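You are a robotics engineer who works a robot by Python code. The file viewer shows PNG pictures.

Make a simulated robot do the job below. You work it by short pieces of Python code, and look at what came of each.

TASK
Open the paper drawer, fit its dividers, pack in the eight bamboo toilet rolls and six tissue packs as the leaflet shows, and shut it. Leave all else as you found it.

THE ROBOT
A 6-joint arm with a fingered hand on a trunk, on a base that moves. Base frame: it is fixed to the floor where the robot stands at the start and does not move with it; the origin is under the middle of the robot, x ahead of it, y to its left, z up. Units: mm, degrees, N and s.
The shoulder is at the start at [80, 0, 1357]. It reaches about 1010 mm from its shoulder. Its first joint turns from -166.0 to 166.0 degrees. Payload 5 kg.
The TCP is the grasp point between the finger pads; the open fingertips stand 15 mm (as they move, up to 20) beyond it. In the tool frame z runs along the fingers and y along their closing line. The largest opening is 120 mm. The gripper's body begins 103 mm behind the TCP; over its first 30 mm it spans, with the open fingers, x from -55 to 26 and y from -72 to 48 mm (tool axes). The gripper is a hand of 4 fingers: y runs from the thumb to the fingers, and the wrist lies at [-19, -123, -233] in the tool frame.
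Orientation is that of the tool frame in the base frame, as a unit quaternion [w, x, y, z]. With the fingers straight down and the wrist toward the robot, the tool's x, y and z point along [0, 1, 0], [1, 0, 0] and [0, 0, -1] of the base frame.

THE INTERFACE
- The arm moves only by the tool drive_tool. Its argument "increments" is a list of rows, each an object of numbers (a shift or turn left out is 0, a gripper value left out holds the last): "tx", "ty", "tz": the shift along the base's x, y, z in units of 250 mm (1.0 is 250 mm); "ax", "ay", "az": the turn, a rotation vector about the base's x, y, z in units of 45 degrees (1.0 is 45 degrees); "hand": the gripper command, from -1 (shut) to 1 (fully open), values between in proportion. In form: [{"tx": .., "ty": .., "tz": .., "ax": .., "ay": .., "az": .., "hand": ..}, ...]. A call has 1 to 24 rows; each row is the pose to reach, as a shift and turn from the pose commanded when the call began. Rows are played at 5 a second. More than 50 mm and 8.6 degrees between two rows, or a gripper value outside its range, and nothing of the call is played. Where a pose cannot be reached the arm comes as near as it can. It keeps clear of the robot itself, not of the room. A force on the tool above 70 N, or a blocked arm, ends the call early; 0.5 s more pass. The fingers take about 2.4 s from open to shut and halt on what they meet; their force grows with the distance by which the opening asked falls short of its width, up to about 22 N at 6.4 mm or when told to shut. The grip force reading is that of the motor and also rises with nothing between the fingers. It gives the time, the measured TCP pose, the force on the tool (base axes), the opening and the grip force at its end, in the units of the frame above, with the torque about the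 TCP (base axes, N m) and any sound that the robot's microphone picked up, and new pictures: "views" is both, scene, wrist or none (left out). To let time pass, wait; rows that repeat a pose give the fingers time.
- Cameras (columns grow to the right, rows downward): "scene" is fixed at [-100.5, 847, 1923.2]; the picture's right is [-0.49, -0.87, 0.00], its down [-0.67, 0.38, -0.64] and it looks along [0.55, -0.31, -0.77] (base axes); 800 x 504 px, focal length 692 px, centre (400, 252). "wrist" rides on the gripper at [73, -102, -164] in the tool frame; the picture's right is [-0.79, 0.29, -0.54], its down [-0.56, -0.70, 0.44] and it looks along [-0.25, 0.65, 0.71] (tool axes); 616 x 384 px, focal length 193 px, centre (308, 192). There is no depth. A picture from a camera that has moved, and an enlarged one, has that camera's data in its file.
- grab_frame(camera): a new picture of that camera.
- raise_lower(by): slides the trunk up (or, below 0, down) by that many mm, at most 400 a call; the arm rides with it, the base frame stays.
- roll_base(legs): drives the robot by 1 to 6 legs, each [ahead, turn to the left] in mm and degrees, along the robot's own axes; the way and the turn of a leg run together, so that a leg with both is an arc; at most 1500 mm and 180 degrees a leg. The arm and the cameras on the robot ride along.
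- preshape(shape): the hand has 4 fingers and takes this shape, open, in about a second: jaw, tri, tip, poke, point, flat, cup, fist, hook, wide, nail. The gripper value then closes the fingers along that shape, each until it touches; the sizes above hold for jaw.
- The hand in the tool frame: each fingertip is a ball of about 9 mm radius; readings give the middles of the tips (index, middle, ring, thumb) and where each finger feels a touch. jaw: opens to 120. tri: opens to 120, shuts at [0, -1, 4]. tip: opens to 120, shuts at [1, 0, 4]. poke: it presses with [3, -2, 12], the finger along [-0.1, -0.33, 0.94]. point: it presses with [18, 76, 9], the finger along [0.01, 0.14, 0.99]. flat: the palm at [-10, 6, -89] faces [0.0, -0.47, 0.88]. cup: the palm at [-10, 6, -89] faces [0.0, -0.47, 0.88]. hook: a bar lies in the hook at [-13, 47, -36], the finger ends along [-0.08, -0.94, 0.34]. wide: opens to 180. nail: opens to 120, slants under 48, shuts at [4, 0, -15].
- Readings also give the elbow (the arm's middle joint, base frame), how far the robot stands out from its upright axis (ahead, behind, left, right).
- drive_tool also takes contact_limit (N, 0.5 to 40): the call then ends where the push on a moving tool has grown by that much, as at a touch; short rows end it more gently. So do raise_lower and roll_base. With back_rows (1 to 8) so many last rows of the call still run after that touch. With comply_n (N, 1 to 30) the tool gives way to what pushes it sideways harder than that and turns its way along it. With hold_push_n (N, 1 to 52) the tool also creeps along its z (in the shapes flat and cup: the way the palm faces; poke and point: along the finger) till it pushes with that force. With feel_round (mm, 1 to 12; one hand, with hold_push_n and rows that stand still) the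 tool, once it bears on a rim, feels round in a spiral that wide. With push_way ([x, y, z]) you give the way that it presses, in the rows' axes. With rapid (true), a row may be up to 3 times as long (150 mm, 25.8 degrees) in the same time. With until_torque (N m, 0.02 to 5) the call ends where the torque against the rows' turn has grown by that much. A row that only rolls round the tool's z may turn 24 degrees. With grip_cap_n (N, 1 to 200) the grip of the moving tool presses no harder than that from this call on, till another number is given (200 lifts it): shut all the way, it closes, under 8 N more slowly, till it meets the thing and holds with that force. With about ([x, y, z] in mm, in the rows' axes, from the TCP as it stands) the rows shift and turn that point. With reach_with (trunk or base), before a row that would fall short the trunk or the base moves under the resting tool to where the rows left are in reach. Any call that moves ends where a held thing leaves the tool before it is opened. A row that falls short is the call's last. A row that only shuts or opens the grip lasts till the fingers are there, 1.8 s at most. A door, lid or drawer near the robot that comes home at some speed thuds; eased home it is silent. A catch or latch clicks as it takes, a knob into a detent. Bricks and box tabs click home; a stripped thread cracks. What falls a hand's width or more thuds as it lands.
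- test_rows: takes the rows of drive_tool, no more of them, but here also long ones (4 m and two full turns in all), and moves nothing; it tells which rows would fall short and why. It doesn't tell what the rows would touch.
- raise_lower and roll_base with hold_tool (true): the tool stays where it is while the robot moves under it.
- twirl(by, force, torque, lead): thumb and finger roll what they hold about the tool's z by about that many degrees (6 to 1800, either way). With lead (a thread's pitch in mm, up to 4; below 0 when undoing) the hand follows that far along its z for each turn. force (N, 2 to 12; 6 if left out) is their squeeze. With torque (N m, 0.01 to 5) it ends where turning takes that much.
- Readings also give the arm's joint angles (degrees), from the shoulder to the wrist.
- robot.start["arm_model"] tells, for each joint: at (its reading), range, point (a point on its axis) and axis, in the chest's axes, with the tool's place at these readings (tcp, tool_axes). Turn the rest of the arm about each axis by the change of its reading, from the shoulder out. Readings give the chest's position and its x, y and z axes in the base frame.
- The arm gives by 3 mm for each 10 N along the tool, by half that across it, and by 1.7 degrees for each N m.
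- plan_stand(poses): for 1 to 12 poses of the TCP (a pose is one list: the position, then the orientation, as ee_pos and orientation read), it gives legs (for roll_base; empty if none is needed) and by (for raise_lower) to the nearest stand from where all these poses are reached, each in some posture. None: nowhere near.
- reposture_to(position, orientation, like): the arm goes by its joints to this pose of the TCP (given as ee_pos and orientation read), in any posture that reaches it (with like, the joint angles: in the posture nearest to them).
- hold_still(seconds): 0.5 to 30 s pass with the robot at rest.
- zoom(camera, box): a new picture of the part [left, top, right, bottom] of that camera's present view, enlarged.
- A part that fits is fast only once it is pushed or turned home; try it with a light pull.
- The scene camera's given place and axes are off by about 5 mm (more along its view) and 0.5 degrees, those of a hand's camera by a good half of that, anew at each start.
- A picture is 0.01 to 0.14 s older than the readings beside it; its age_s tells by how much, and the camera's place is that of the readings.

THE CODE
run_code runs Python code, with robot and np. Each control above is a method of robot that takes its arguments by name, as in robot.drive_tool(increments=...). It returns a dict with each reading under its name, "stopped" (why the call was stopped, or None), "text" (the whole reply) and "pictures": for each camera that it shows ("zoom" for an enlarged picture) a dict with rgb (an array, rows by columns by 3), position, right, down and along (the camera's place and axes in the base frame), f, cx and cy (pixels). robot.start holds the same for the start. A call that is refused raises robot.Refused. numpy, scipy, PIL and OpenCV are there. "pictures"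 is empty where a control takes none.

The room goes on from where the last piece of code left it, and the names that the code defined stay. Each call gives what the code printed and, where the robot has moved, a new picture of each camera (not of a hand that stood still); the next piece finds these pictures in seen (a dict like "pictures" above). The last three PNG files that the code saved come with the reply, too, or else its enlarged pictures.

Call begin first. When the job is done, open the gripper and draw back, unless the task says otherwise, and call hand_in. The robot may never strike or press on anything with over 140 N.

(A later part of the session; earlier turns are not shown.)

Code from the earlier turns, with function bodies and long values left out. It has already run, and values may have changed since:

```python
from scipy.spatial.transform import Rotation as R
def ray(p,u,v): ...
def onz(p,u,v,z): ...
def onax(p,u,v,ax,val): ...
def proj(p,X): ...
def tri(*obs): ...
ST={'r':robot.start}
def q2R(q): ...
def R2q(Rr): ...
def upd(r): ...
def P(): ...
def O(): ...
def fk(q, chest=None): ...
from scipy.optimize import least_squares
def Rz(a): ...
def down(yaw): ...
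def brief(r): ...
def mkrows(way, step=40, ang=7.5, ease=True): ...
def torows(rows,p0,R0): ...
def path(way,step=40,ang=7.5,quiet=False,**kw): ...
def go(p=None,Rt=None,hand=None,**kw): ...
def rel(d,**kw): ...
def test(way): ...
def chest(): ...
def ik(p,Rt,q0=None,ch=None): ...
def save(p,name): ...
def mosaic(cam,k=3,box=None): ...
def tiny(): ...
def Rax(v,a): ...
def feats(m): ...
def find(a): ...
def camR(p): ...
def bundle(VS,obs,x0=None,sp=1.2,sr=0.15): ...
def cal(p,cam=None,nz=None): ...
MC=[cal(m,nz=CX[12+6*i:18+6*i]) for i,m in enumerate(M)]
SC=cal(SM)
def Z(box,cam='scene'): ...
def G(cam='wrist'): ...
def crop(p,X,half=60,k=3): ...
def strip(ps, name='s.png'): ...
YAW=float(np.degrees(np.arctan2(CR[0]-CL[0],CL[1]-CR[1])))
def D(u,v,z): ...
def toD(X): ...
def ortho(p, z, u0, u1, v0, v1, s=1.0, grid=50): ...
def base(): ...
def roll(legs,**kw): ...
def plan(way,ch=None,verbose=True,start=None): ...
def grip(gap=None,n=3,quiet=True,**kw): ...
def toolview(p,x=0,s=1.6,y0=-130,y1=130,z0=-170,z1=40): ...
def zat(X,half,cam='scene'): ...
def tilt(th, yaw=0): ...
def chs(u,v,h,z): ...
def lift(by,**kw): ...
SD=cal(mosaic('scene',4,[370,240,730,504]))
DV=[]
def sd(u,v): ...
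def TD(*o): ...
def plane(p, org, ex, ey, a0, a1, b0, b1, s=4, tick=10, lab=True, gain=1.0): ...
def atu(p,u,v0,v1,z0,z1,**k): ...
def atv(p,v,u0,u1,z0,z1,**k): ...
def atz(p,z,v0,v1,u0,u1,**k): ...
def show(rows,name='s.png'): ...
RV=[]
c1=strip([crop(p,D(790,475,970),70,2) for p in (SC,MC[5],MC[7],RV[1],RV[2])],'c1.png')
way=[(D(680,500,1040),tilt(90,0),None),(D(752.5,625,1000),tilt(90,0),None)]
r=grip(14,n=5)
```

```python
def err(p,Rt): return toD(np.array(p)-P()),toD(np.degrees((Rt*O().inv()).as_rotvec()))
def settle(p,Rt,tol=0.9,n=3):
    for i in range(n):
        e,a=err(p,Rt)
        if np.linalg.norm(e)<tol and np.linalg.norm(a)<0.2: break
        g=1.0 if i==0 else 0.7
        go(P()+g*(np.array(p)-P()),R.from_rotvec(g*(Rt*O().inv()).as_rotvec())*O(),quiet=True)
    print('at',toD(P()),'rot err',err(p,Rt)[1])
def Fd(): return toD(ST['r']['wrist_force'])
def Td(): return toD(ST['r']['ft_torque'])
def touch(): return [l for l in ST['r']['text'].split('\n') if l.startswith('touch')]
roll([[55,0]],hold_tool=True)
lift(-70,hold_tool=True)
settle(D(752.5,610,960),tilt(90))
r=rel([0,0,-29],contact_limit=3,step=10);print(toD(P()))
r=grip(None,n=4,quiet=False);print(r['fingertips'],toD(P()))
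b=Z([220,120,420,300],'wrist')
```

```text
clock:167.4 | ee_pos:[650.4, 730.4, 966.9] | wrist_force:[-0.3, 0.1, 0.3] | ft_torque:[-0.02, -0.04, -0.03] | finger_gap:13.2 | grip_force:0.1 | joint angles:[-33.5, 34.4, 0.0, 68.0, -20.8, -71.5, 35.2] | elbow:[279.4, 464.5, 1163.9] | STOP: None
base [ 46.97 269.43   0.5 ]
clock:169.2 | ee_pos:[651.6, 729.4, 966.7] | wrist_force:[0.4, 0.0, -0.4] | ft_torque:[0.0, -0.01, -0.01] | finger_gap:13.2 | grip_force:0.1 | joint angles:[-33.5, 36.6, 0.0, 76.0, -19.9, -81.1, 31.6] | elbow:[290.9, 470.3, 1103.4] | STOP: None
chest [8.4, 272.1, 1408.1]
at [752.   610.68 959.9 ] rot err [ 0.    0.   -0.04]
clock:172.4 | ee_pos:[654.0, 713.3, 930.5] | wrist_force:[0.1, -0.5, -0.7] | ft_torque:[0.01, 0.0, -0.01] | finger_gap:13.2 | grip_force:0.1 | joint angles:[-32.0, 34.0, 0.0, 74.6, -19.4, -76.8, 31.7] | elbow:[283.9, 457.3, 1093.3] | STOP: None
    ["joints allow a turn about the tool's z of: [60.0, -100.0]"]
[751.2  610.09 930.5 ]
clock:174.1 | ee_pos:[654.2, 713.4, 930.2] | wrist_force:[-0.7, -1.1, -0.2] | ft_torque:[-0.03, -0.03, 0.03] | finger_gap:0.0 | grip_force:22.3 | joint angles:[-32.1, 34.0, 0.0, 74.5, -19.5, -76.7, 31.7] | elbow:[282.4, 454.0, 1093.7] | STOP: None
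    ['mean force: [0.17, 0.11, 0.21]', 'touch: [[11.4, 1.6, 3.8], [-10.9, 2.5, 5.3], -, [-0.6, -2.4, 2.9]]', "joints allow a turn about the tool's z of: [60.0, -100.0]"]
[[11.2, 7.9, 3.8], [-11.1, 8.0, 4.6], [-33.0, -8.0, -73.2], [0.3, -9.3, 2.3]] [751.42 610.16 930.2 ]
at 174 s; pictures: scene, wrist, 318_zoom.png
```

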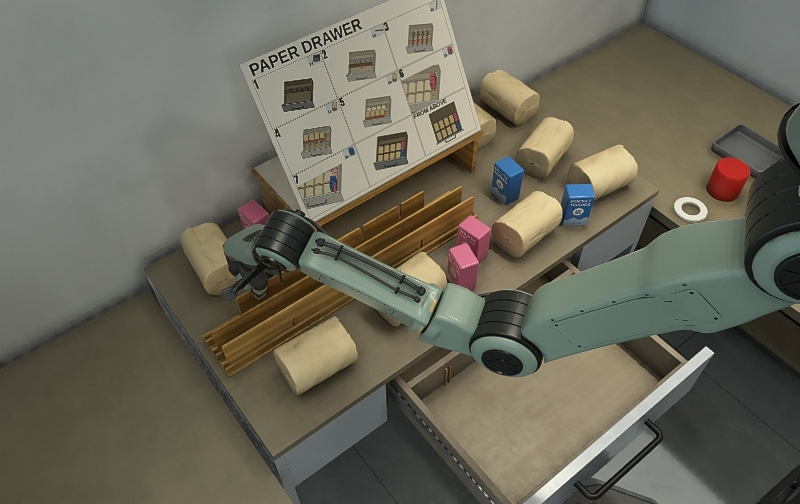

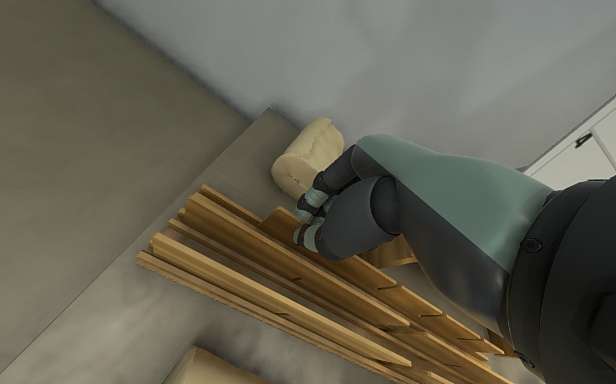

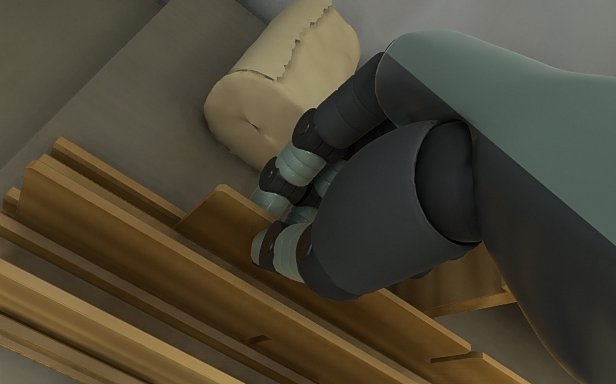

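```python
r=path([(P()+[0,0,2],None,None),(P()+D(0,88,2),None,None)],contact_limit=5,step=10);print(toD(P()),touch())
if not r['stopped']:
    rel([0,0,-2],quiet=True);grip(14,n=4)
    path([(P()+[0,0,25],None,None),(D(752.5,610,957),None,None)],quiet=True);settle(D(752.5,610,957),tilt(90))
    w=cal(mosaic('wrist',3,[100,130,500,380]))
    show([[atz(w,936,860,200,670,790,s=1.6,tick=20)]])
```

```text
clock:178.3 | ee_pos:[641.6, 801.3, 931.8] | wrist_force:[0.5, 0.1, -0.5] | ft_torque:[0.05, -0.04, 0.04] | finger_gap:0.0 | grip_force:22.0 | joint angles:[-38.7, 42.9, 0.0, 58.5, -23.5, -72.4, 40.6] | elbow:[295.7, 511.2, 1138.0] | STOP: None
    ['touch: [[11.7, 1.8, 4.0], [-13.4, 2.1, 3.5], -, [0.4, -2.8, 2.6]]', "joints allow a turn about the tool's z of: [30.0, -80.0]"]
[751.8  698.95 931.8 ] ['touch: [[11.7, 1.8, 4.0], [-13.4, 2.1, 3.5], -, [0.4, -2.8, 2.6]]']
at [752.76 610.36 957.3 ] rot err [0.   0.   0.05]
at 183 s; pictures: scene, wrist, s.png
```

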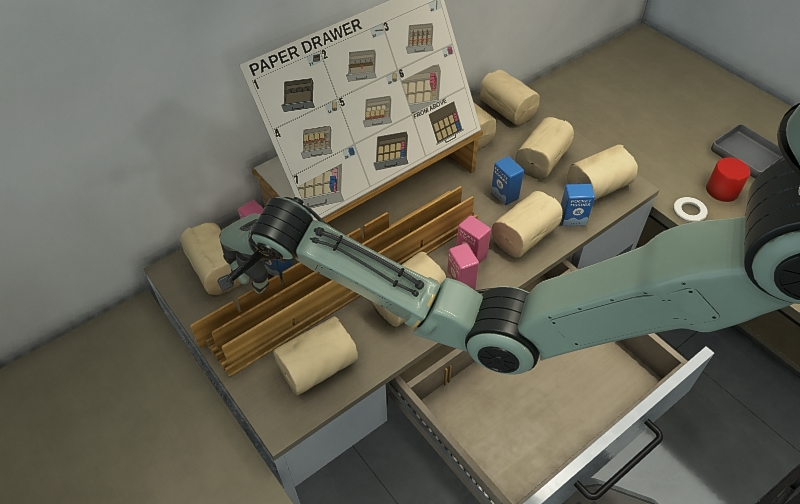

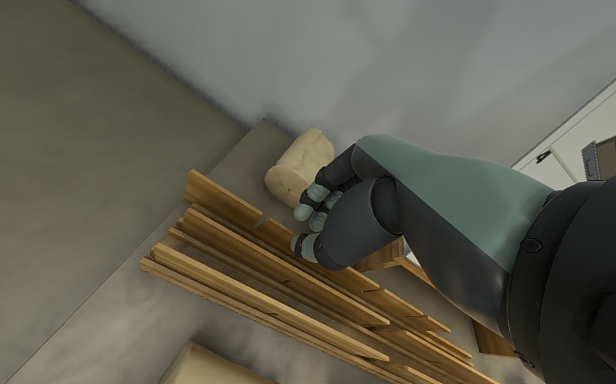

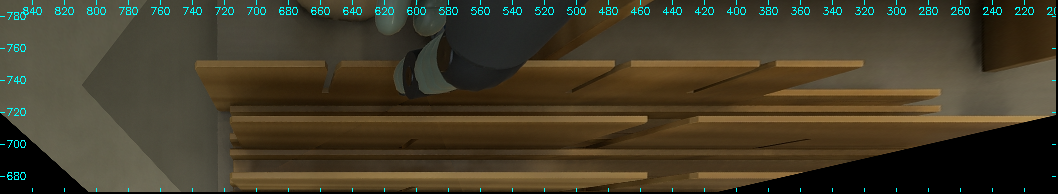

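```python
rel(D(-1,0,-26.5),contact_limit=3,step=10,quiet=True)
r=grip(None,n=4,quiet=False)
r=path([(P()+[0,0,2],None,None),(P()+D(0,82,2),None,None)],contact_limit=5,step=10);print(toD(P()),touch())
if not r['stopped']:
    rel([0,0,-2],quiet=True);grip(14,n=4)
    path([(P()+[0,0,25],None,None),(D(752,611,957),None,None)],quiet=True);settle(D(752,611,957),tilt(90))
    w=cal(mosaic('wrist',3,[100,100,500,350]))
    show([[atz(w,936,860,200,670,790,s=1.6,tick=20)]])
```

```text
clock:187.1 | ee_pos:[653.7, 713.3, 929.4] | wrist_force:[0.5, -0.2, 0.0] | ft_torque:[0.0, -0.04, 0.04] | finger_gap:1.4 | grip_force:21.9 | joint angles:[-32.1, 33.9, 0.0, 74.6, -19.5, -76.7, 31.7] | elbow:[283.8, 454.6, 1094.9] | STOP: None
    ['mean force: [0.1, 0.34, 0.24]', 'touch: [[11.0, 1.4, 3.7], [-12.6, 1.1, 4.0], -, [0.3, -3.1, 3.2]]', "joints allow a turn about the tool's z of: [60.0, -100.0]"]
clock:190.9 | ee_pos:[641.9, 793.8, 932.8] | wrist_force:[1.1, -0.4, 0.5] | ft_torque:[0.03, -0.01, -0.01] | finger_gap:1.4 | grip_force:22.6 | joint angles:[-38.3, 41.9, 0.0, 60.4, -23.3, -73.1, 39.8] | elbow:[292.7, 507.3, 1133.3] | STOP: None
    ['touch: [[11.2, 1.1, 3.6], [-11.5, 0.8, 3.9], -, [0.2, -2.5, 3.1]]', "joints allow a turn about the tool's z of: [40.0, -90.0]"]
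[751.   691.49 932.8 ] ['touch: [[11.2, 1.1, 3.6], [-11.5, 0.8, 3.9], -, [0.2, -2.5, 3.1]]']
at [752.64 610.89 956.  ] rot err [ 0.   0.  -0.2]
at 196 s; pictures: scene, wrist, s.png
```

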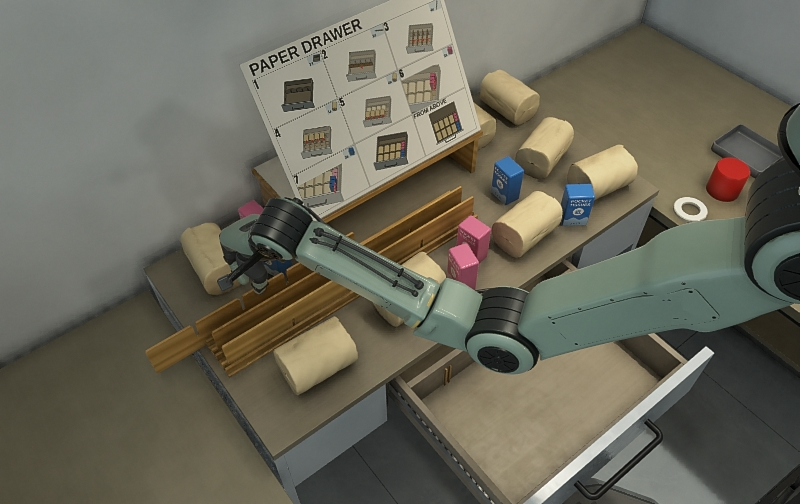

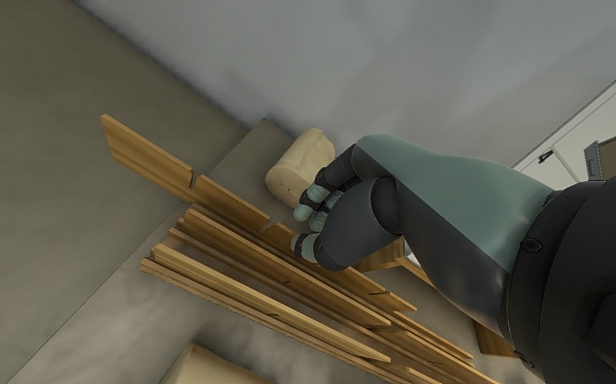

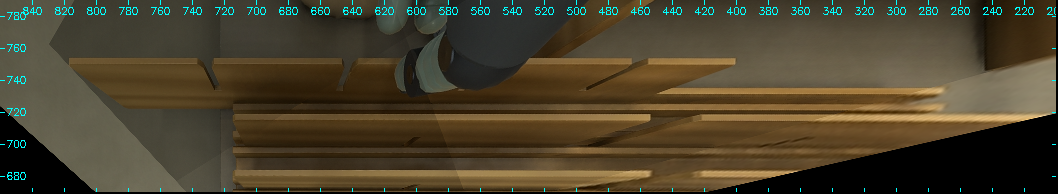

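```python
rel(D(-0.5,-1.5,0),quiet=True)
rel(D(0,0,-27.5),contact_limit=3,step=10,quiet=True);print(toD(P()))
r=grip(None,n=4,quiet=False)
r=path([(P()+[0,0,25],None,None)],contact_limit=5,step=8)
r=path([(P()+D(-5,0,60),None,None),(P()+D(-40,0,110),None,None)],step=15);print(toD(P()),touch())
```

```text
[750.9  608.01 929.  ]
clock:199.9 | ee_pos:[654.4, 711.7, 928.9] | wrist_force:[0.6, 0.0, -0.3] | ft_torque:[0.04, -0.03, -0.02] | finger_gap:0.0 | grip_force:22.1 | joint angles:[-32.0, 33.7, 0.0, 74.7, -19.4, -76.6, 31.8] | elbow:[283.3, 454.0, 1090.4] | STOP: None
    ['mean force: [0.2, 0.21, 0.18]', 'touch: [[10.0, 0.4, 4.3], [-10.9, 0.9, 3.6], -, [0.3, -3.2, 3.4]]', "joints allow a turn about the tool's z of: [60.0, -100.0]"]
clock:201.4 | ee_pos:[654.3, 712.8, 952.3] | wrist_force:[-0.3, -0.4, 0.6] | ft_torque:[0.02, -0.02, 0.01] | finger_gap:0.0 | grip_force:22.2 | joint angles:[-32.0, 34.7, 0.0, 77.1, -19.2, -79.9, 30.5] | elbow:[286.2, 456.0, 1097.8] | STOP: None
    ['touch: [[10.5, 0.9, 5.2], [-11.1, 1.2, 3.6], -, [0.0, -3.0, 2.8]]', "joints allow a turn about the tool's z of: [60.0, -100.0]"]
clock:203.9 | ee_pos:[613.5, 706.7, 1063.8] | wrist_force:[-0.6, 0.4, 0.1] | ft_torque:[0.01, -0.02, -0.01] | finger_gap:0.0 | grip_force:22.0 | joint angles:[-34.3, 36.9, 0.0, 93.5, -20.3, -98.0, 26.1] | elbow:[285.5, 476.4, 1106.9] | STOP: None
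    ['touch: [[10.4, 1.7, 4.8], [-11.4, 0.0, 1.9], -, [0.1, -3.0, 2.6]]', "joints allow a turn about the tool's z of: [50.0, -140.0]"]
[ 710.17  609.47 1063.8 ] ['touch: [[10.4, 1.7, 4.8], [-11.4, 0.0, 1.9], -, [0.1, -3.0, 2.6]]']
at 204 s; pictures: scene, wrist
```

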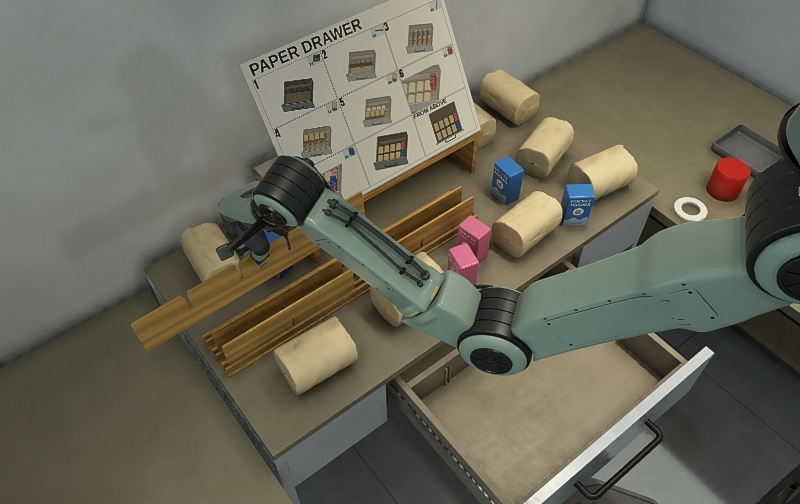

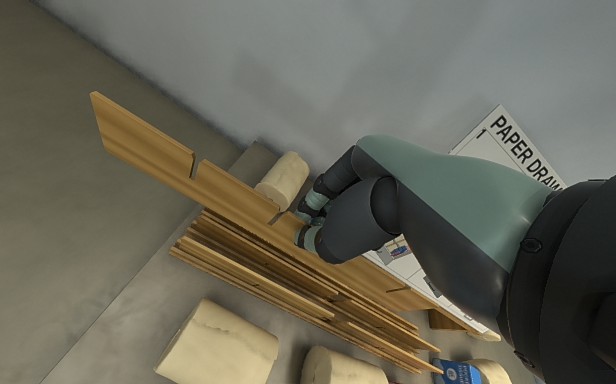

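```python
go(D(690,400,1063),tilt(90),step=25,quiet=True)
lift(70,hold_tool=True)
roll([[-340,0]])
way=[(D(354,265,930),tilt(90),None)]
if plan(way): path(way,step=25);settle(D(354,265.4,930),tilt(90))
w=cal(mosaic('wrist',4,[60,60,600,384]));sc=cal(mosaic('scene',4,[400,240,730,490]))
show([[atu(p,352,490,40,860,950,s=2.6,gain=1.4)] for p in (sc,w)])
```

```text
clock:207.7 | ee_pos:[625.4, 496.1, 1061.0] | wrist_force:[-0.2, -0.2, -1.0] | ft_torque:[0.0, -0.02, -0.01] | finger_gap:0.0 | grip_force:21.9 | joint angles:[-13.5, 19.2, 0.0, 111.3, -8.6, -94.5, 10.6] | elbow:[245.4, 349.6, 1104.3] | STOP: None
    ['touch: [[9.9, 1.4, 5.3], [-10.3, 0.6, 3.4], -, [-0.3, -3.2, 2.7]]']
chest [9.1, 272.3, 1475.4]
clock:210.3 | ee_pos:[291.2, 441.1, 1061.6] | wrist_force:[0.4, 0.6, -1.2] | ft_torque:[0.0, 0.01, -0.01] | finger_gap:0.0 | grip_force:22.2 | joint angles:[-13.6, 19.1, 0.0, 111.4, -8.6, -94.5, 10.6] | elbow:[-89.6, 298.4, 1101.9] | STOP: None
    ['touch: [[9.7, 1.1, 5.4], [-10.8, 1.2, 2.7], -, [0.4, -2.3, 3.2]]']
base [-289.91  264.9     0.5 ]
maxerr 0.0 min [-10.  10.   0. 100.  -6. -89.  -3.] max [  3.  16.   0. 110.   2. -73.   8.] elbow zmin 1082
clock:212.4 | ee_pos:[309.8, 314.8, 932.2] | wrist_force:[0.8, -0.3, 0.0] | ft_torque:[-0.01, 0.0, -0.02] | finger_gap:0.0 | grip_force:22.7 | joint angles:[2.7, 10.3, 0.0, 100.4, 1.2, -73.9, -2.2] | elbow:[-135.5, 243.1, 1082.1] | STOP: None
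    ['touch: [[10.2, 0.9, 4.8], [-11.3, 1.6, 2.6], -, [-0.2, -3.3, 2.9]]', "joints allow a turn about the tool's z of: [110.0, -150.0]"]
at [354.67 265.32 927.7 ] rot err [-0.01 -0.16 -0.36]
at 214 s; pictures: scene, wrist, s.png
```

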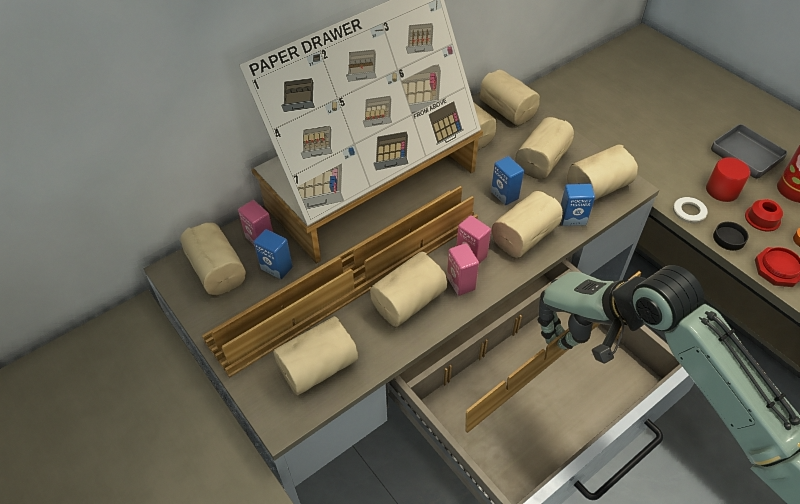

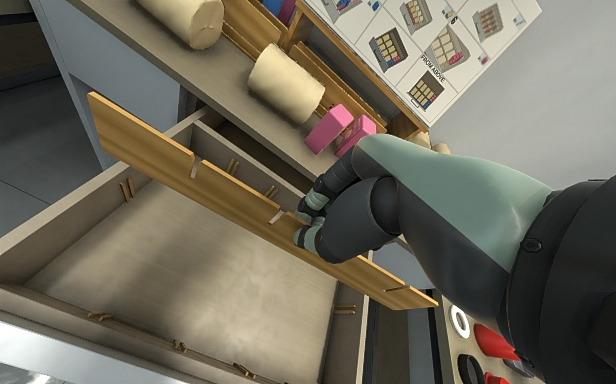

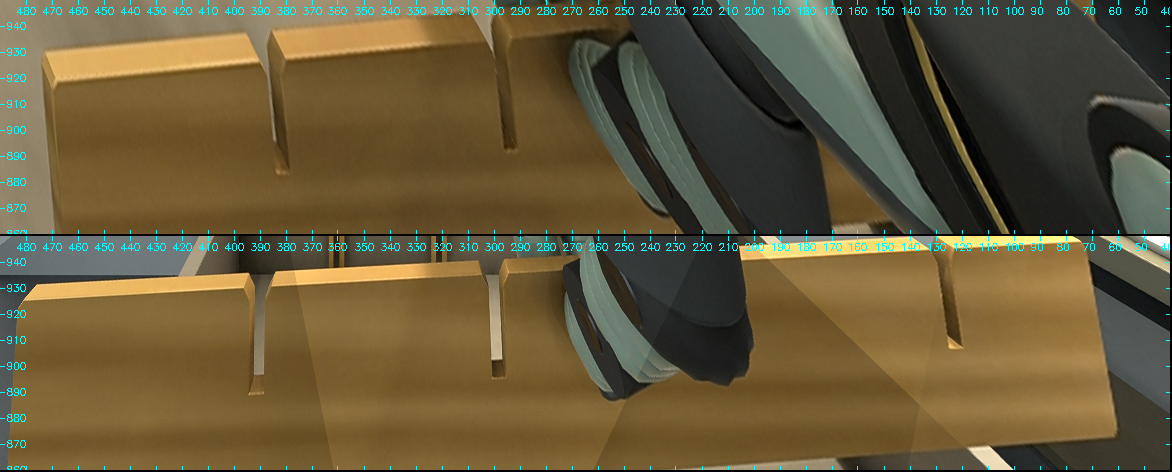

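```python
from scipy.ndimage import map_coordinates,gaussian_filter
def projs(p,X):
    d=X-p['position'];w=d@p['along'];return np.c_[p['cx']+p['f']*(d@p['right'])/w,p['cy']+p['f']*(d@p['down'])/w]
# object frame: x = thickness (front face at x=-2), y = along, z = up (top edge at 0); pose in desk frame: t, rotvec(deg)
def o2w(x,pts): return Rz(YAW).apply(R.from_rotvec(np.radians(x[3:6])).apply(pts)+x[:3])
def rp(view,px,py,u=352,v0=490,z1=950,s=2.6): return proj(view,D(u,v0-px/s,z1-py/s))
Lh=208.25
ob=[(sc,rp(sc,281,174),[-2,Lh-86.5,-35]),(sc,rp(sc,510,152),[-2,Lh-176.5,-35]),(sc,rp(sc,54,86),[-2,Lh,-2]),
    (w,rp(w,256,394-236),[-2,Lh-86.5,-35]),(w,rp(w,499,378-236),[-2,Lh-176.5,-35]),(w,rp(w,956,349-236),[-2,Lh-356.5,-35]),(w,rp(w,1117,436-236),[-2,-Lh,-68]),(w,rp(w,24,301-236),[-2,Lh,-2])]
def f(x):
    out=[]
    for v,uv,m in ob:
        m=np.array(m,float)
        if m[2]==-35:m[2]=-x[6]
        if m[2]==-68:m[2]=-x[7]
        out+=list(projs(v,o2w(x,m[None]))[0]-uv)
    return np.array(out)
s_=least_squares(f,[354,265,936,0,0,0,35,68]);print(s_.x,s_.fun);X0=s_.x[:6].copy()
def objview(p,x,y0,y1,z0,z1,xx=-2,**k):
    Rm=R.from_rotvec(np.radians(x[3:6]));return plane(p,x[:3]+Rm.apply([xx,0,0]),Rm.apply([0,1,0]),Rm.apply([0,0,1]),y0,y1,z0,z1,**k)
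show([[objview(p,X0,225,-225,-80,15,s=2.6,gain=1.4)] for p in (sc,w)])
```

```text
[355.53 267.57 935.9   -0.89   5.43   1.42  35.39  67.96] [ 0.73 -1.06 -0.37 -0.35 -3.16  0.22  1.54  0.62  1.34  0.83 -1.11 -0.78  0.14  1.05 -1.44  0.28]
at 214 s; pictures: s.png
```

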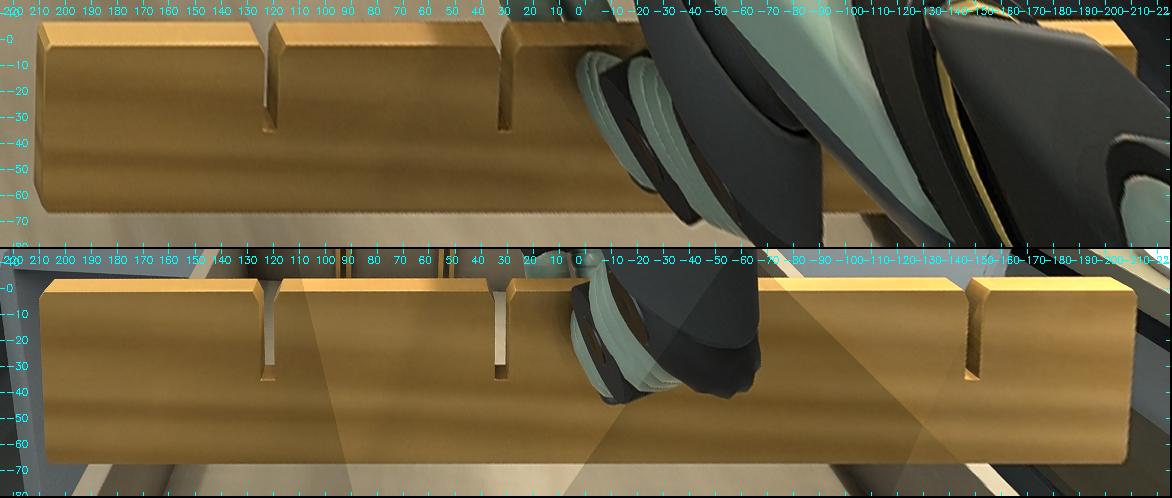

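```python
def prep(p):
    if 'sm' not in p: p['sm']=[gaussian_filter(p['rgb'][:,:,c].astype(np.float32),1.0) for c in range(3)]
    return p
def edge_meas(p,A,B,rng):
    # for image points A with neighbours B along the edge: best edge along the normal within rng px
    prep(p);t=B-A;t/=np.linalg.norm(t,axis=1)[:,None];n=np.c_[-t[:,1],t[:,0]]
    ss=np.arange(-rng-1,rng+1.01,0.25);g=0
    for c in range(3):
        pr=0
        for k in (-2,0,2):
            Q=A[:,None,:]+ss[None,:,None]*n[:,None,:]+k*t[:,None,:]-0.5
            pr=pr+map_coordinates(p['sm'][c],[Q[...,1],Q[...,0]],order=1,mode='nearest')/3
        g=g+((pr[:,8:]-pr[:,:-8])/2)**2
    g=np.sqrt(g);s2=ss[4:-4];i=g.argmax(1);ok=(i>0)&(i<len(s2)-1)&(g.max(1)>2.0)
    return A+s2[i][:,None]*n,n,ok
def fit_edges(x0,model,prior,rngs=(6,3,2),draw=None):
    # model(x) -> list of (view, world points A, world points B)
    x=np.array(x0,float);x0=x.copy()
    for rng in rngs:
        ms=[edge_meas(v,projs(v,A),projs(v,B),rng) for v,A,B in model(x)]
        def f(x):
            return np.concatenate([(((projs(v,A)-m[0])*m[1]).sum(1))[m[2]] for (v,A,B),m in zip(model(x),ms)]+[(x-x0)/np.array(prior)])
        s=least_squares(f,x,loss='cauchy',f_scale=0.7);x=s.x
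    rr=[(((projs(v,A)-m[0])*m[1]).sum(1))[m[2]] for (v,A,B),m in zip(model(x),ms)]
    return x,rr
def seg(v,x,a,b,n):
    a=np.array(a,float);b=np.array(b,float);t=np.linspace(0,1,n)[:,None];A=a+(b-a)*t
    return (v,o2w(x,A),o2w(x,A+(b-a)/np.linalg.norm(b-a)))
def mlong(x):
    H,L,T=x[6],x[7]/2,x[8]/2;o=[]
    for v,ranges in ((sc,[(200,132),(112,42),(22,10)]),(w,[(200,132),(112,42),(-75,-138),(-158,-200)])):
        for a,b in ranges:
            n=int(abs(a-b)/5)+2;o+=[seg(v,x,[-T,a,0],[-T,b,0],n),seg(v,x,[T,a,0],[T,b,0],n)]
    o+=[seg(sc,x,[-T,200,-H],[-T,-20,-H],40),seg(w,x,[-T,200,-H],[-T,-200,-H],60)]
    o+=[seg(w,x,[-T,L,-6],[-T,L,-H+6],25),seg(w,x,[-T,-L,-6],[-T,-L,-H+6],25),seg(sc,x,[T,L,-6],[T,L,-H+6],25),seg(sc,x,[-T,-L,-4],[-T,-L,-12],5)]
    return o
x,rr=fit_edges(np.r_[X0+[0,0,-1.3,0,0,0],66,418,4],mlong,[9,9,9,9,9,9,9,9,.3],rngs=(8,5,3,3))
print(x,[(len(r),round(float(np.median(r)),1)) for r in rr if len(r)])
show([[objview(p,x,225,-225,-80,15,s=2.6,gain=1.4)] for p in (sc,w)])
```

```text
[354.15 267.06 936.74  -0.98   3.7    1.42  69.45 417.71   3.92] [(15, 0.2), (15, 0.2), (16, 0.2), (16, -0.0), (4, -0.0), (4, -0.0), (15, -0.2), (15, 0.0), (16, 0.0), (16, 0.0), (14, 0.1), (14, 0.1), (10, -0.3), (10, 0.2), (40, 0.3), (60, 0.0), (25, -0.0), (25, 0.0), (25, 0.3), (4, 0.5)]
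at 214 s; pictures: s.png
```

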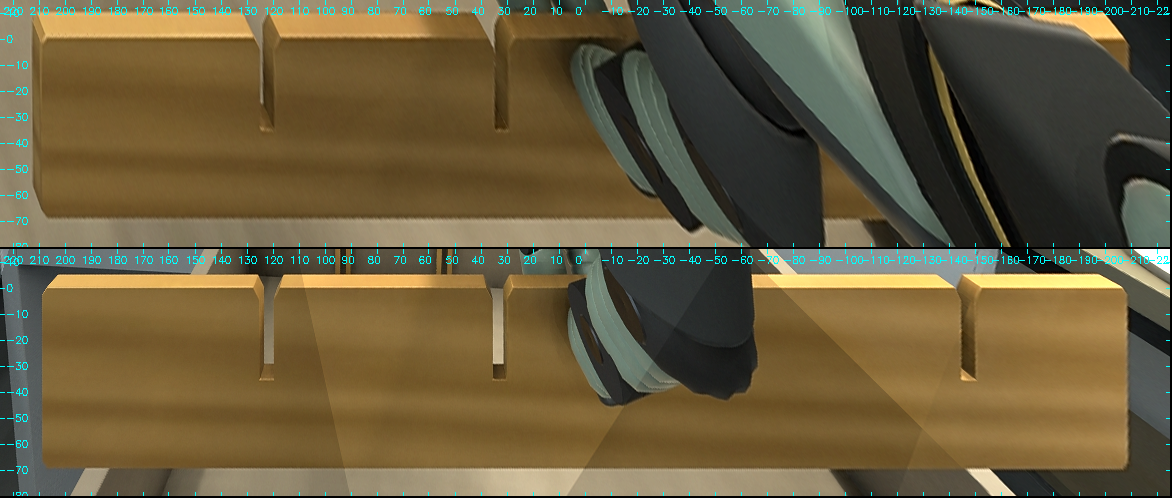

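```python
XL=x.copy()
def held_from(x):  # object pose in the tool frame
    Ro=Rz(YAW)*R.from_rotvec(np.radians(x[3:6]));return (O().inv().apply(D(*x[:3])-P()),O().inv()*Ro)
def obj_now(h):
    return np.r_[toD(P()+O().apply(h[0])),np.degrees((Rz(-YAW)*O()*h[1]).as_rotvec())]
def tool_for(h,x):
    Rt=Rz(YAW)*R.from_rotvec(np.radians(x[3:6]))*h[1].inv();return D(*x[:3])-Rt.apply(h[0]),Rt
HL=held_from(XL)
go(*tool_for(HL,[354.3,265.4,895,0,0,0]),step=10,ang=1.5,quiet=True);upd(robot.hold_still(seconds=0.5))
print(obj_now(HL))
w=cal(mosaic('wrist',4,[0,60,600,384]));sc=cal(mosaic('scene',4,[400,240,730,490]))
x,rr=fit_edges(np.r_[obj_now(HL),70,418,4],mlong,[9,9,9,9,9,9,.3,.5,.1],rngs=(8,5,3,3))
print(x,[round(float(np.median(r)),1) for r in rr if len(r)]);XL=x;HL=held_from(XL)
I6=np.zeros(6)
def mdraw(x,views=None):
    vc,W,ub,uf,zt,yw,ur,zf=x[:8];o=[]
    pose=np.array([354,vc,0,0,0,yw])
    def S(v,a,b,n): return seg(v,pose,np.array(a)-[354,0,0],np.array(b)-[354,0,0],n)
    for v,parts in views:
        if 'L' in parts:o.append(S(v,[250,W,zt],[470,W,zt],30))
        if 'l' in parts:o.append(S(v,[250,W,zt],[340,W,zt],20))
        if 'R' in parts:o.append(S(v,[240,-W,zt],[470,-W,zt],30))
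        if 'r' in parts:o.append(S(v,[240,-W,zt],[340,-W,zt],20))
        if 'B' in parts:o.append(S(v,[ub,W-15,zt],[ub,-W+15,zt],40))
        if 'b' in parts:o.append(S(v,[ub,W-15,zt],[ub,60,zt],20))
        if 'F' in parts:o.append(S(v,[uf,100,zt],[uf,-W+15,zt],30))
    return o
vw=[(SD,'LRBF'),(DV[0],'Lb'),(DV[1],'RBF'),(DV[2],'LbF'),(w,'lr')]
xd,rr=fit_edges([265.4,210,486.5,222.5,807,0,354,729],lambda x:mdraw(x,vw),[5]*8,rngs=(8,5,4))
print(xd,[round(float(np.median(r)),1) for r in rr if len(r)])
```

```text
[352.91 265.31 894.31  -0.05  -0.35  -0.04]
[354.33 264.05 893.18   0.69  -0.08   0.09  69.98 420.3    3.91] [0.5, 0.2, 0.2, -0.0, -0.3, -0.3, -0.3, 0.0, -0.0, -0.0, -0.0, -0.0, -0.1, 0.2, 0.5, -0.2, -0.0, 0.0, 0.3, -0.8]
[265.4  210.32 487.13 222.52 805.45  -0.04 354.   729.  ] [0.2, 0.0, -0.4, -1.4, -1.0, 0.8, 0.8, 0.5, 0.3, 0.2, -0.3, 0.0, 0.1, -0.4]
at 216 s; pictures: scene, wrist, 409_zoom.png, 410_zoom.png, 411_zoom.png
```

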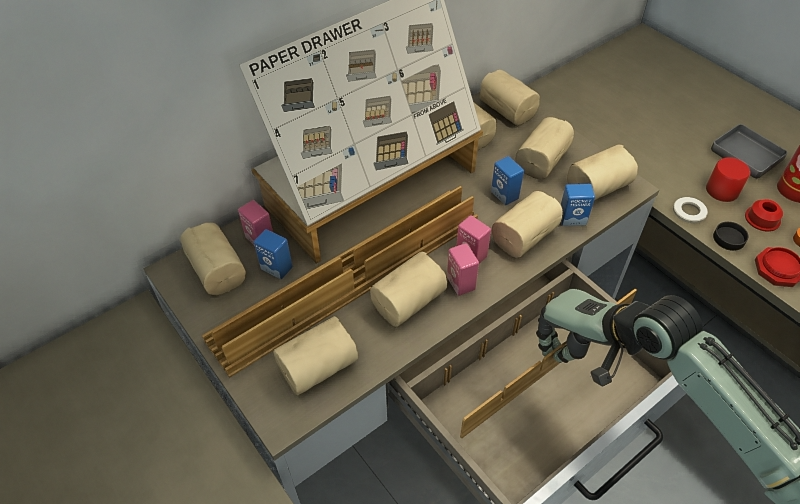

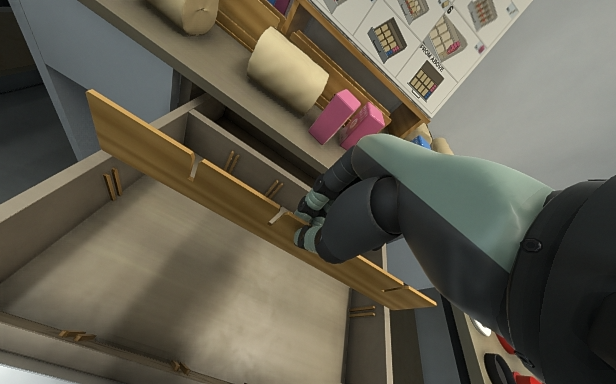

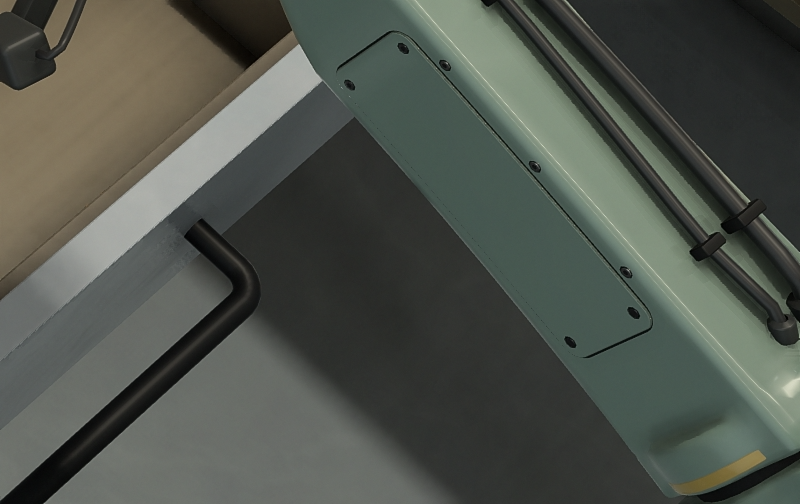

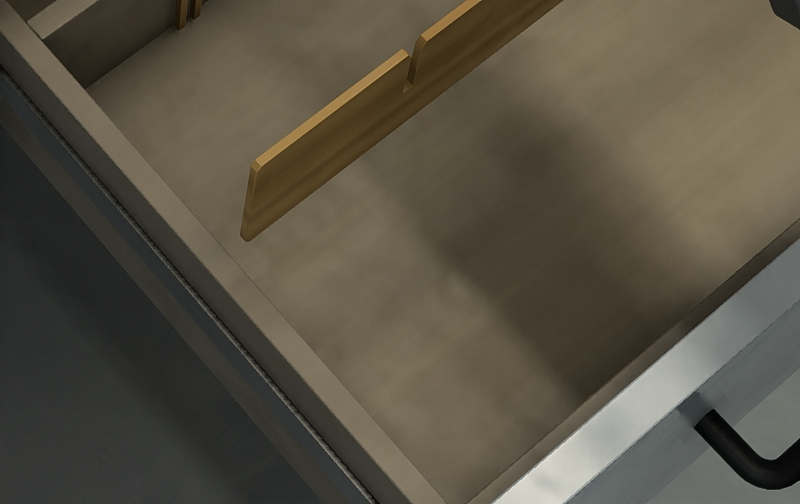

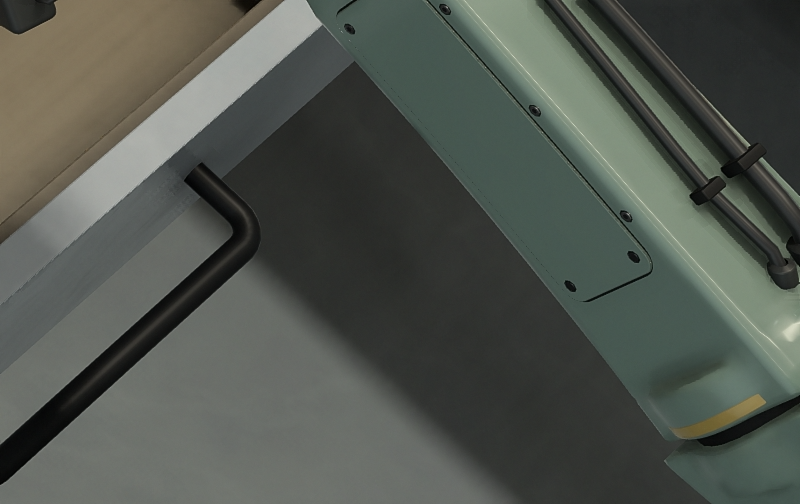

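```python
r=go(P()+D(0.3,0.9,0),Rax(D(1,0,0),-0.3)*O(),quiet=True)
r=rel([0,0,-31],contact_limit=2.5,step=4);print(obj_now(HL))
def wz(X,half):
    u,v=proj(G(),X);a=616/384
    return Z([u-half*a,v-half,u+half*a,v+half],'wrist')
a=wz(D(354,473,795),40);b=wz(D(354,58,795),32);c=zat(D(354,58,795),42)
```

```text
clock:218.7 | ee_pos:[312.1, 312.2, 855.2] | wrist_force:[0.0, -0.9, -0.6] | ft_torque:[0.04, -0.01, -0.01] | finger_gap:0.0 | grip_force:22.4 | joint angles:[3.4, 6.7, 0.0, 90.4, 2.5, -56.2, -2.1] | elbow:[-164.2, 239.8, 1075.2] | STOP: None
    ['touch: [[9.7, 1.9, 4.8], [-10.6, 0.3, 3.8], -, [0.0, -2.7, 3.3]]', "joints allow a turn about the tool's z of: [140.0, -120.0]"]
[354.67 263.6  863.08   0.69  -0.08   0.09]
at 219 s; pictures: scene, wrist, 416_zoom.png, 418_zoom.png, 419_zoom.png
```

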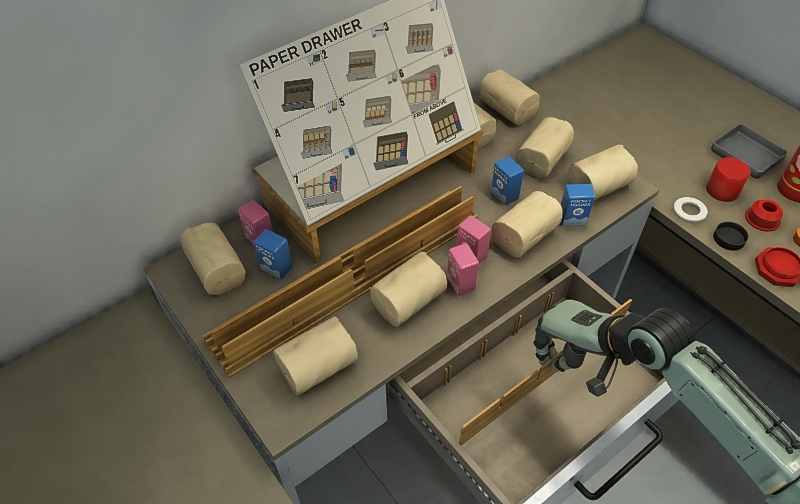

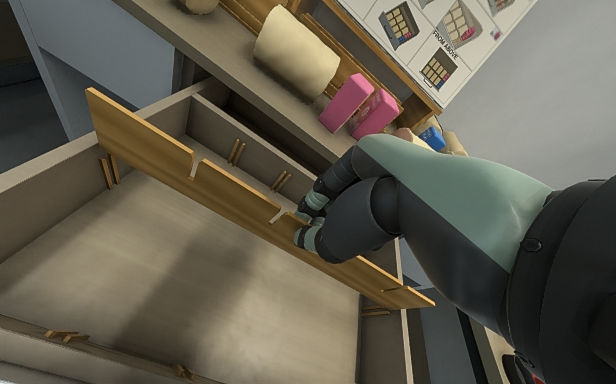

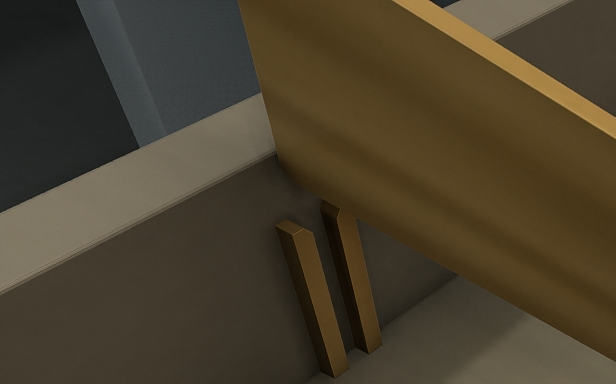

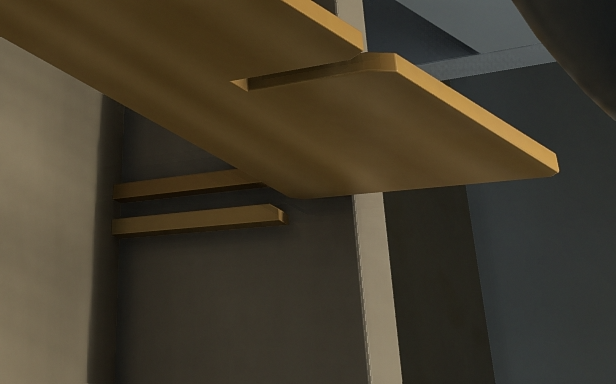

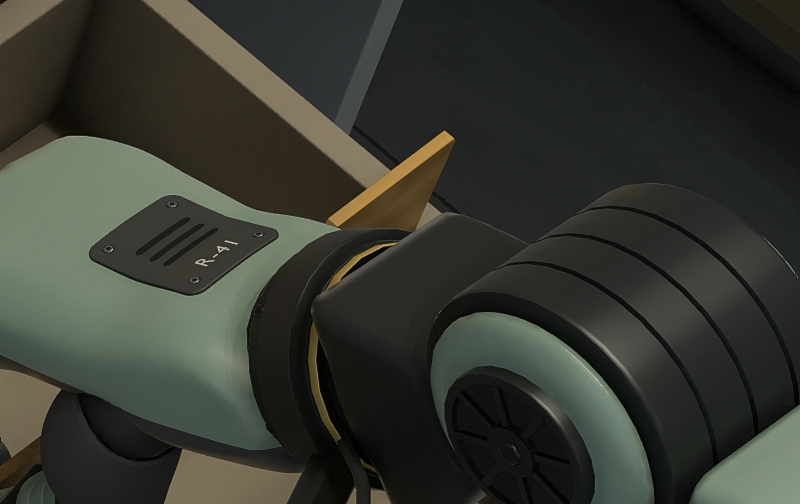

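```python
show([[atv(a,474.5,335,375,760,830,s=7,tick=5,gain=1.8),atv(b,56.3,335,375,760,830,s=7,tick=5,gain=1.8),atv(c,56.3,335,375,800,870,s=7,tick=5,gain=1.8)]])
```

```text
at 219 s; pictures: s.png
```

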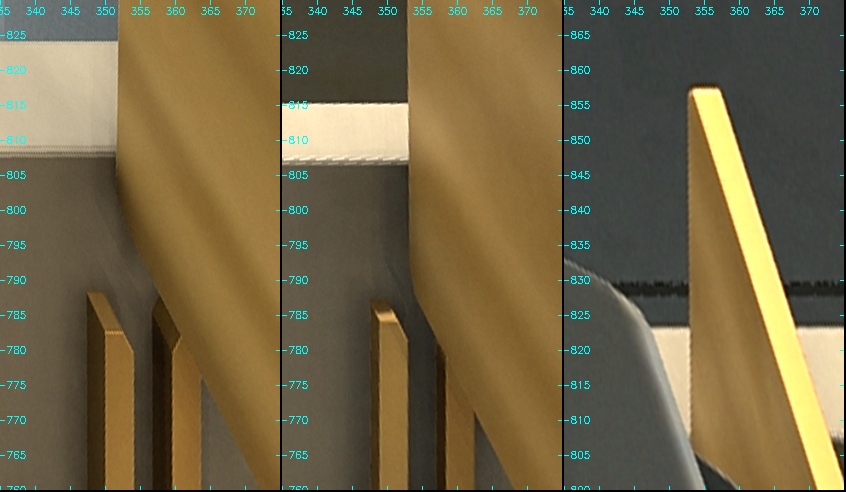

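```python
def turn_about(pt,Rr,d=(0,0,0),**kw):
    return go(pt+Rr.apply(P()-pt)+np.array(d,float),Rr*O(),**kw)
turn_about(P()+[0,0,-62],Rax(D(1,0,0),-0.9),quiet=True)
r=rel([0,0,-25],contact_limit=3,step=3);print(obj_now(HL),Fd(),Td())
a=wz(D(354,473,785),40);b=wz(D(354,58,785),32)
show([[atv(a,474.5,335,375,740,810,s=7,tick=5,gain=1.8),atv(b,56.3,335,375,740,810,s=7,tick=5,gain=1.8)]])
```

```text
clock:221.4 | ee_pos:[311.8, 314.1, 829.3] | wrist_force:[0.7, 0.2, -1.1] | ft_torque:[0.0, -0.01, -0.01] | finger_gap:0.0 | grip_force:22.0 | joint angles:[2.7, 6.8, 0.0, 86.1, 1.0, -52.2, -1.5] | elbow:[-162.1, 240.6, 1077.0] | STOP: None
    ['touch: [[10.8, 0.5, 4.6], [-12.7, 1.3, 3.6], -, [-0.2, -3.2, 4.8]]', "joints allow a turn about the tool's z of: [130.0, -110.0]"]
[354.68 265.66 837.17  -0.35   0.09  -0.03] [ 0.72  0.1  -1.1 ] [-0.   -0.01 -0.01]
at 221 s; pictures: scene, wrist, s.png
```

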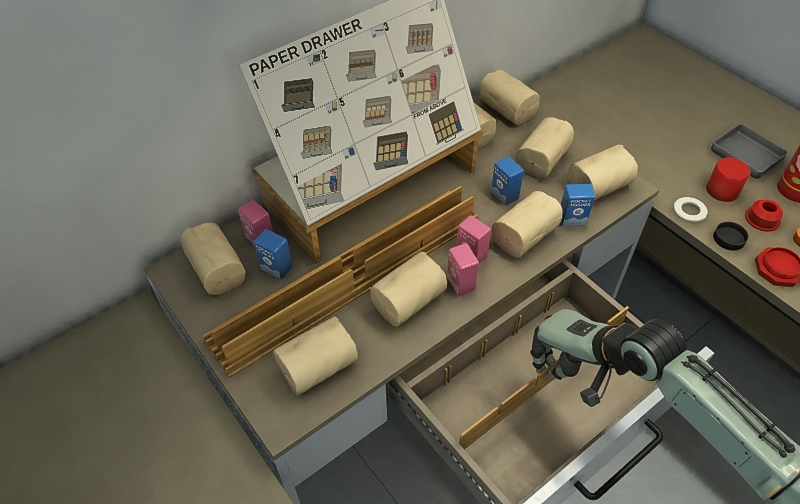

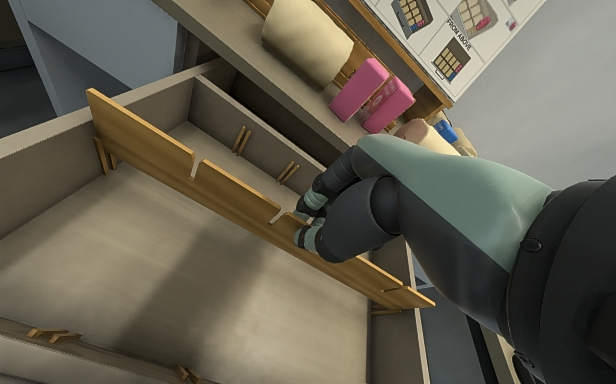

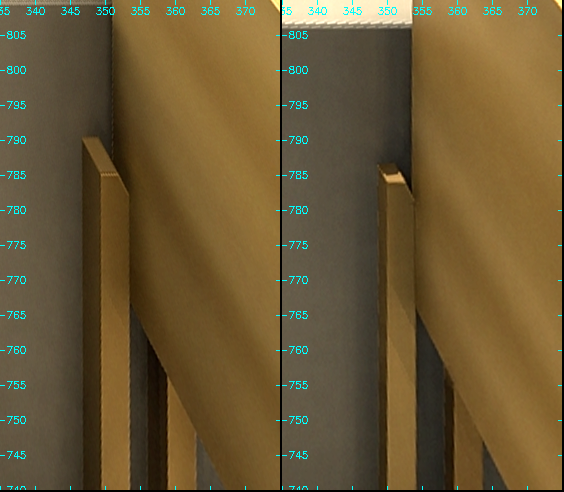

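```python
r=rel([0,0,-46],contact_limit=5,step=3);print(obj_now(HL),Fd(),Td())
a=wz(D(354,473,765),45);b=wz(D(354,58,765),36)
show([[atv(a,474.5,335,375,715,815,s=5,tick=5,gain=1.8),atv(b,56.3,335,375,715,815,s=5,tick=5,gain=1.8)]])
```

```text
clock:224.3 | ee_pos:[312.7, 314.0, 801.6] | wrist_force:[0.5, 1.0, -0.3] | ft_torque:[0.0, 0.0, -0.02] | finger_gap:0.0 | grip_force:22.3 | joint angles:[2.8, 7.3, 0.0, 80.7, 1.2, -47.3, -1.8] | elbow:[-159.6, 241.1, 1077.2] | STOP: stopped in row 12: the force on the tool changed by as much as was asked; the commanded pose now lies on the row's line, as far along as the tool got
    ['touch: [[11.0, 0.6, 5.2], [-12.2, 0.8, 4.3], -, [-1.4, -2.6, 4.1]]', "joints allow a turn about the tool's z of: [120.0, -100.0]", "stopped in row 12: the force on the tool changed by as much as was asked; the commanded pose now lies on the row's line, as far along as the tool got"]
[355.55 265.43 809.47  -0.35   0.09  -0.03] [ 0.64  0.92 -0.3 ] [ 0.    0.   -0.02]
at 224 s; pictures: scene, wrist, s.png
```

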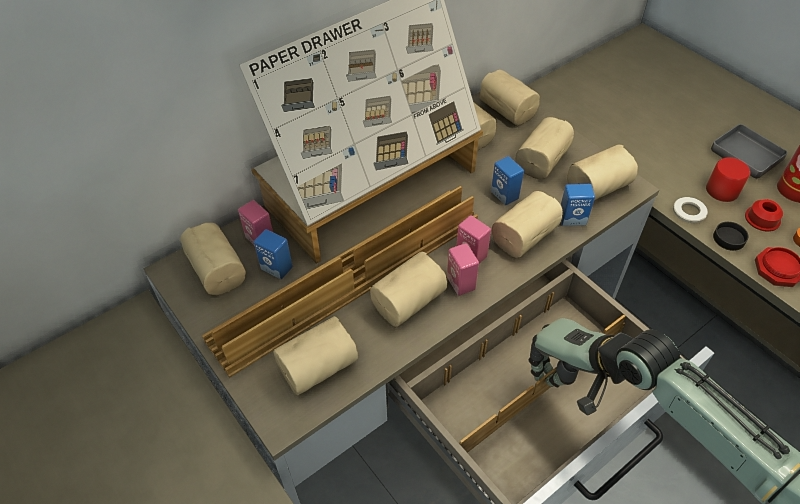

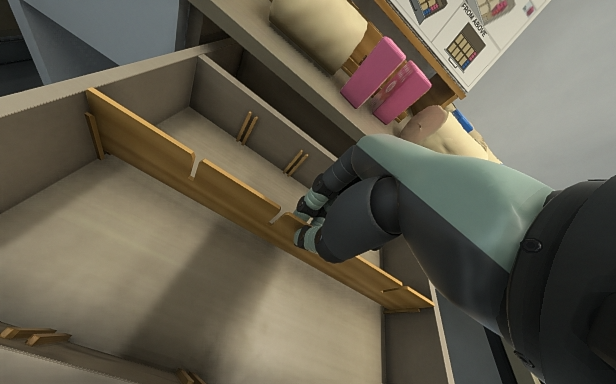

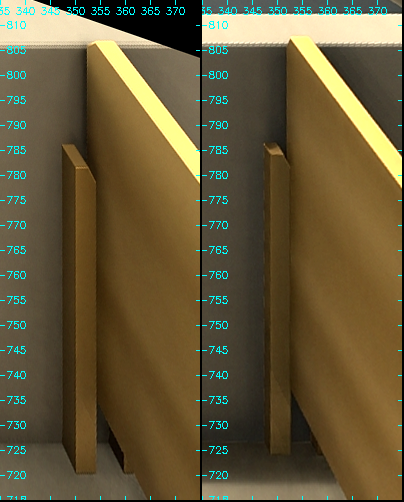

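```python
r=rel([0,0,-18],contact_limit=15,step=2);print(obj_now(HL),Fd(),Td())
a=wz(D(354,473,765),45);b=wz(D(354,58,765),36)
show([[atv(a,474.5,335,375,715,815,s=5,tick=5,gain=1.8),atv(b,56.3,335,375,715,815,s=5,tick=5,gain=1.8)]])
```

```text
clock:226.3 | ee_pos:[312.8, 313.7, 787.4] | wrist_force:[0.3, -0.3, 6.8] | ft_torque:[-0.04, 0.05, 0.0] | finger_gap:0.0 | grip_force:22.4 | joint angles:[2.7, 7.8, 0.0, 77.4, 1.1, -44.4, -1.7] | elbow:[-154.1, 242.0, 1075.6] | STOP: None
    ['touch: [[11.3, 1.0, 4.9], [-12.0, 0.7, 2.7], -, [0.1, -2.5, 4.1]]', "joints allow a turn about the tool's z of: [110.0, -90.0]"]
[355.58 265.1  795.27  -0.2   -0.08  -0.02] [ 0.25 -0.34  6.8 ] [-0.03  0.06  0.  ]
at 226 s; pictures: scene, wrist, s.png
```

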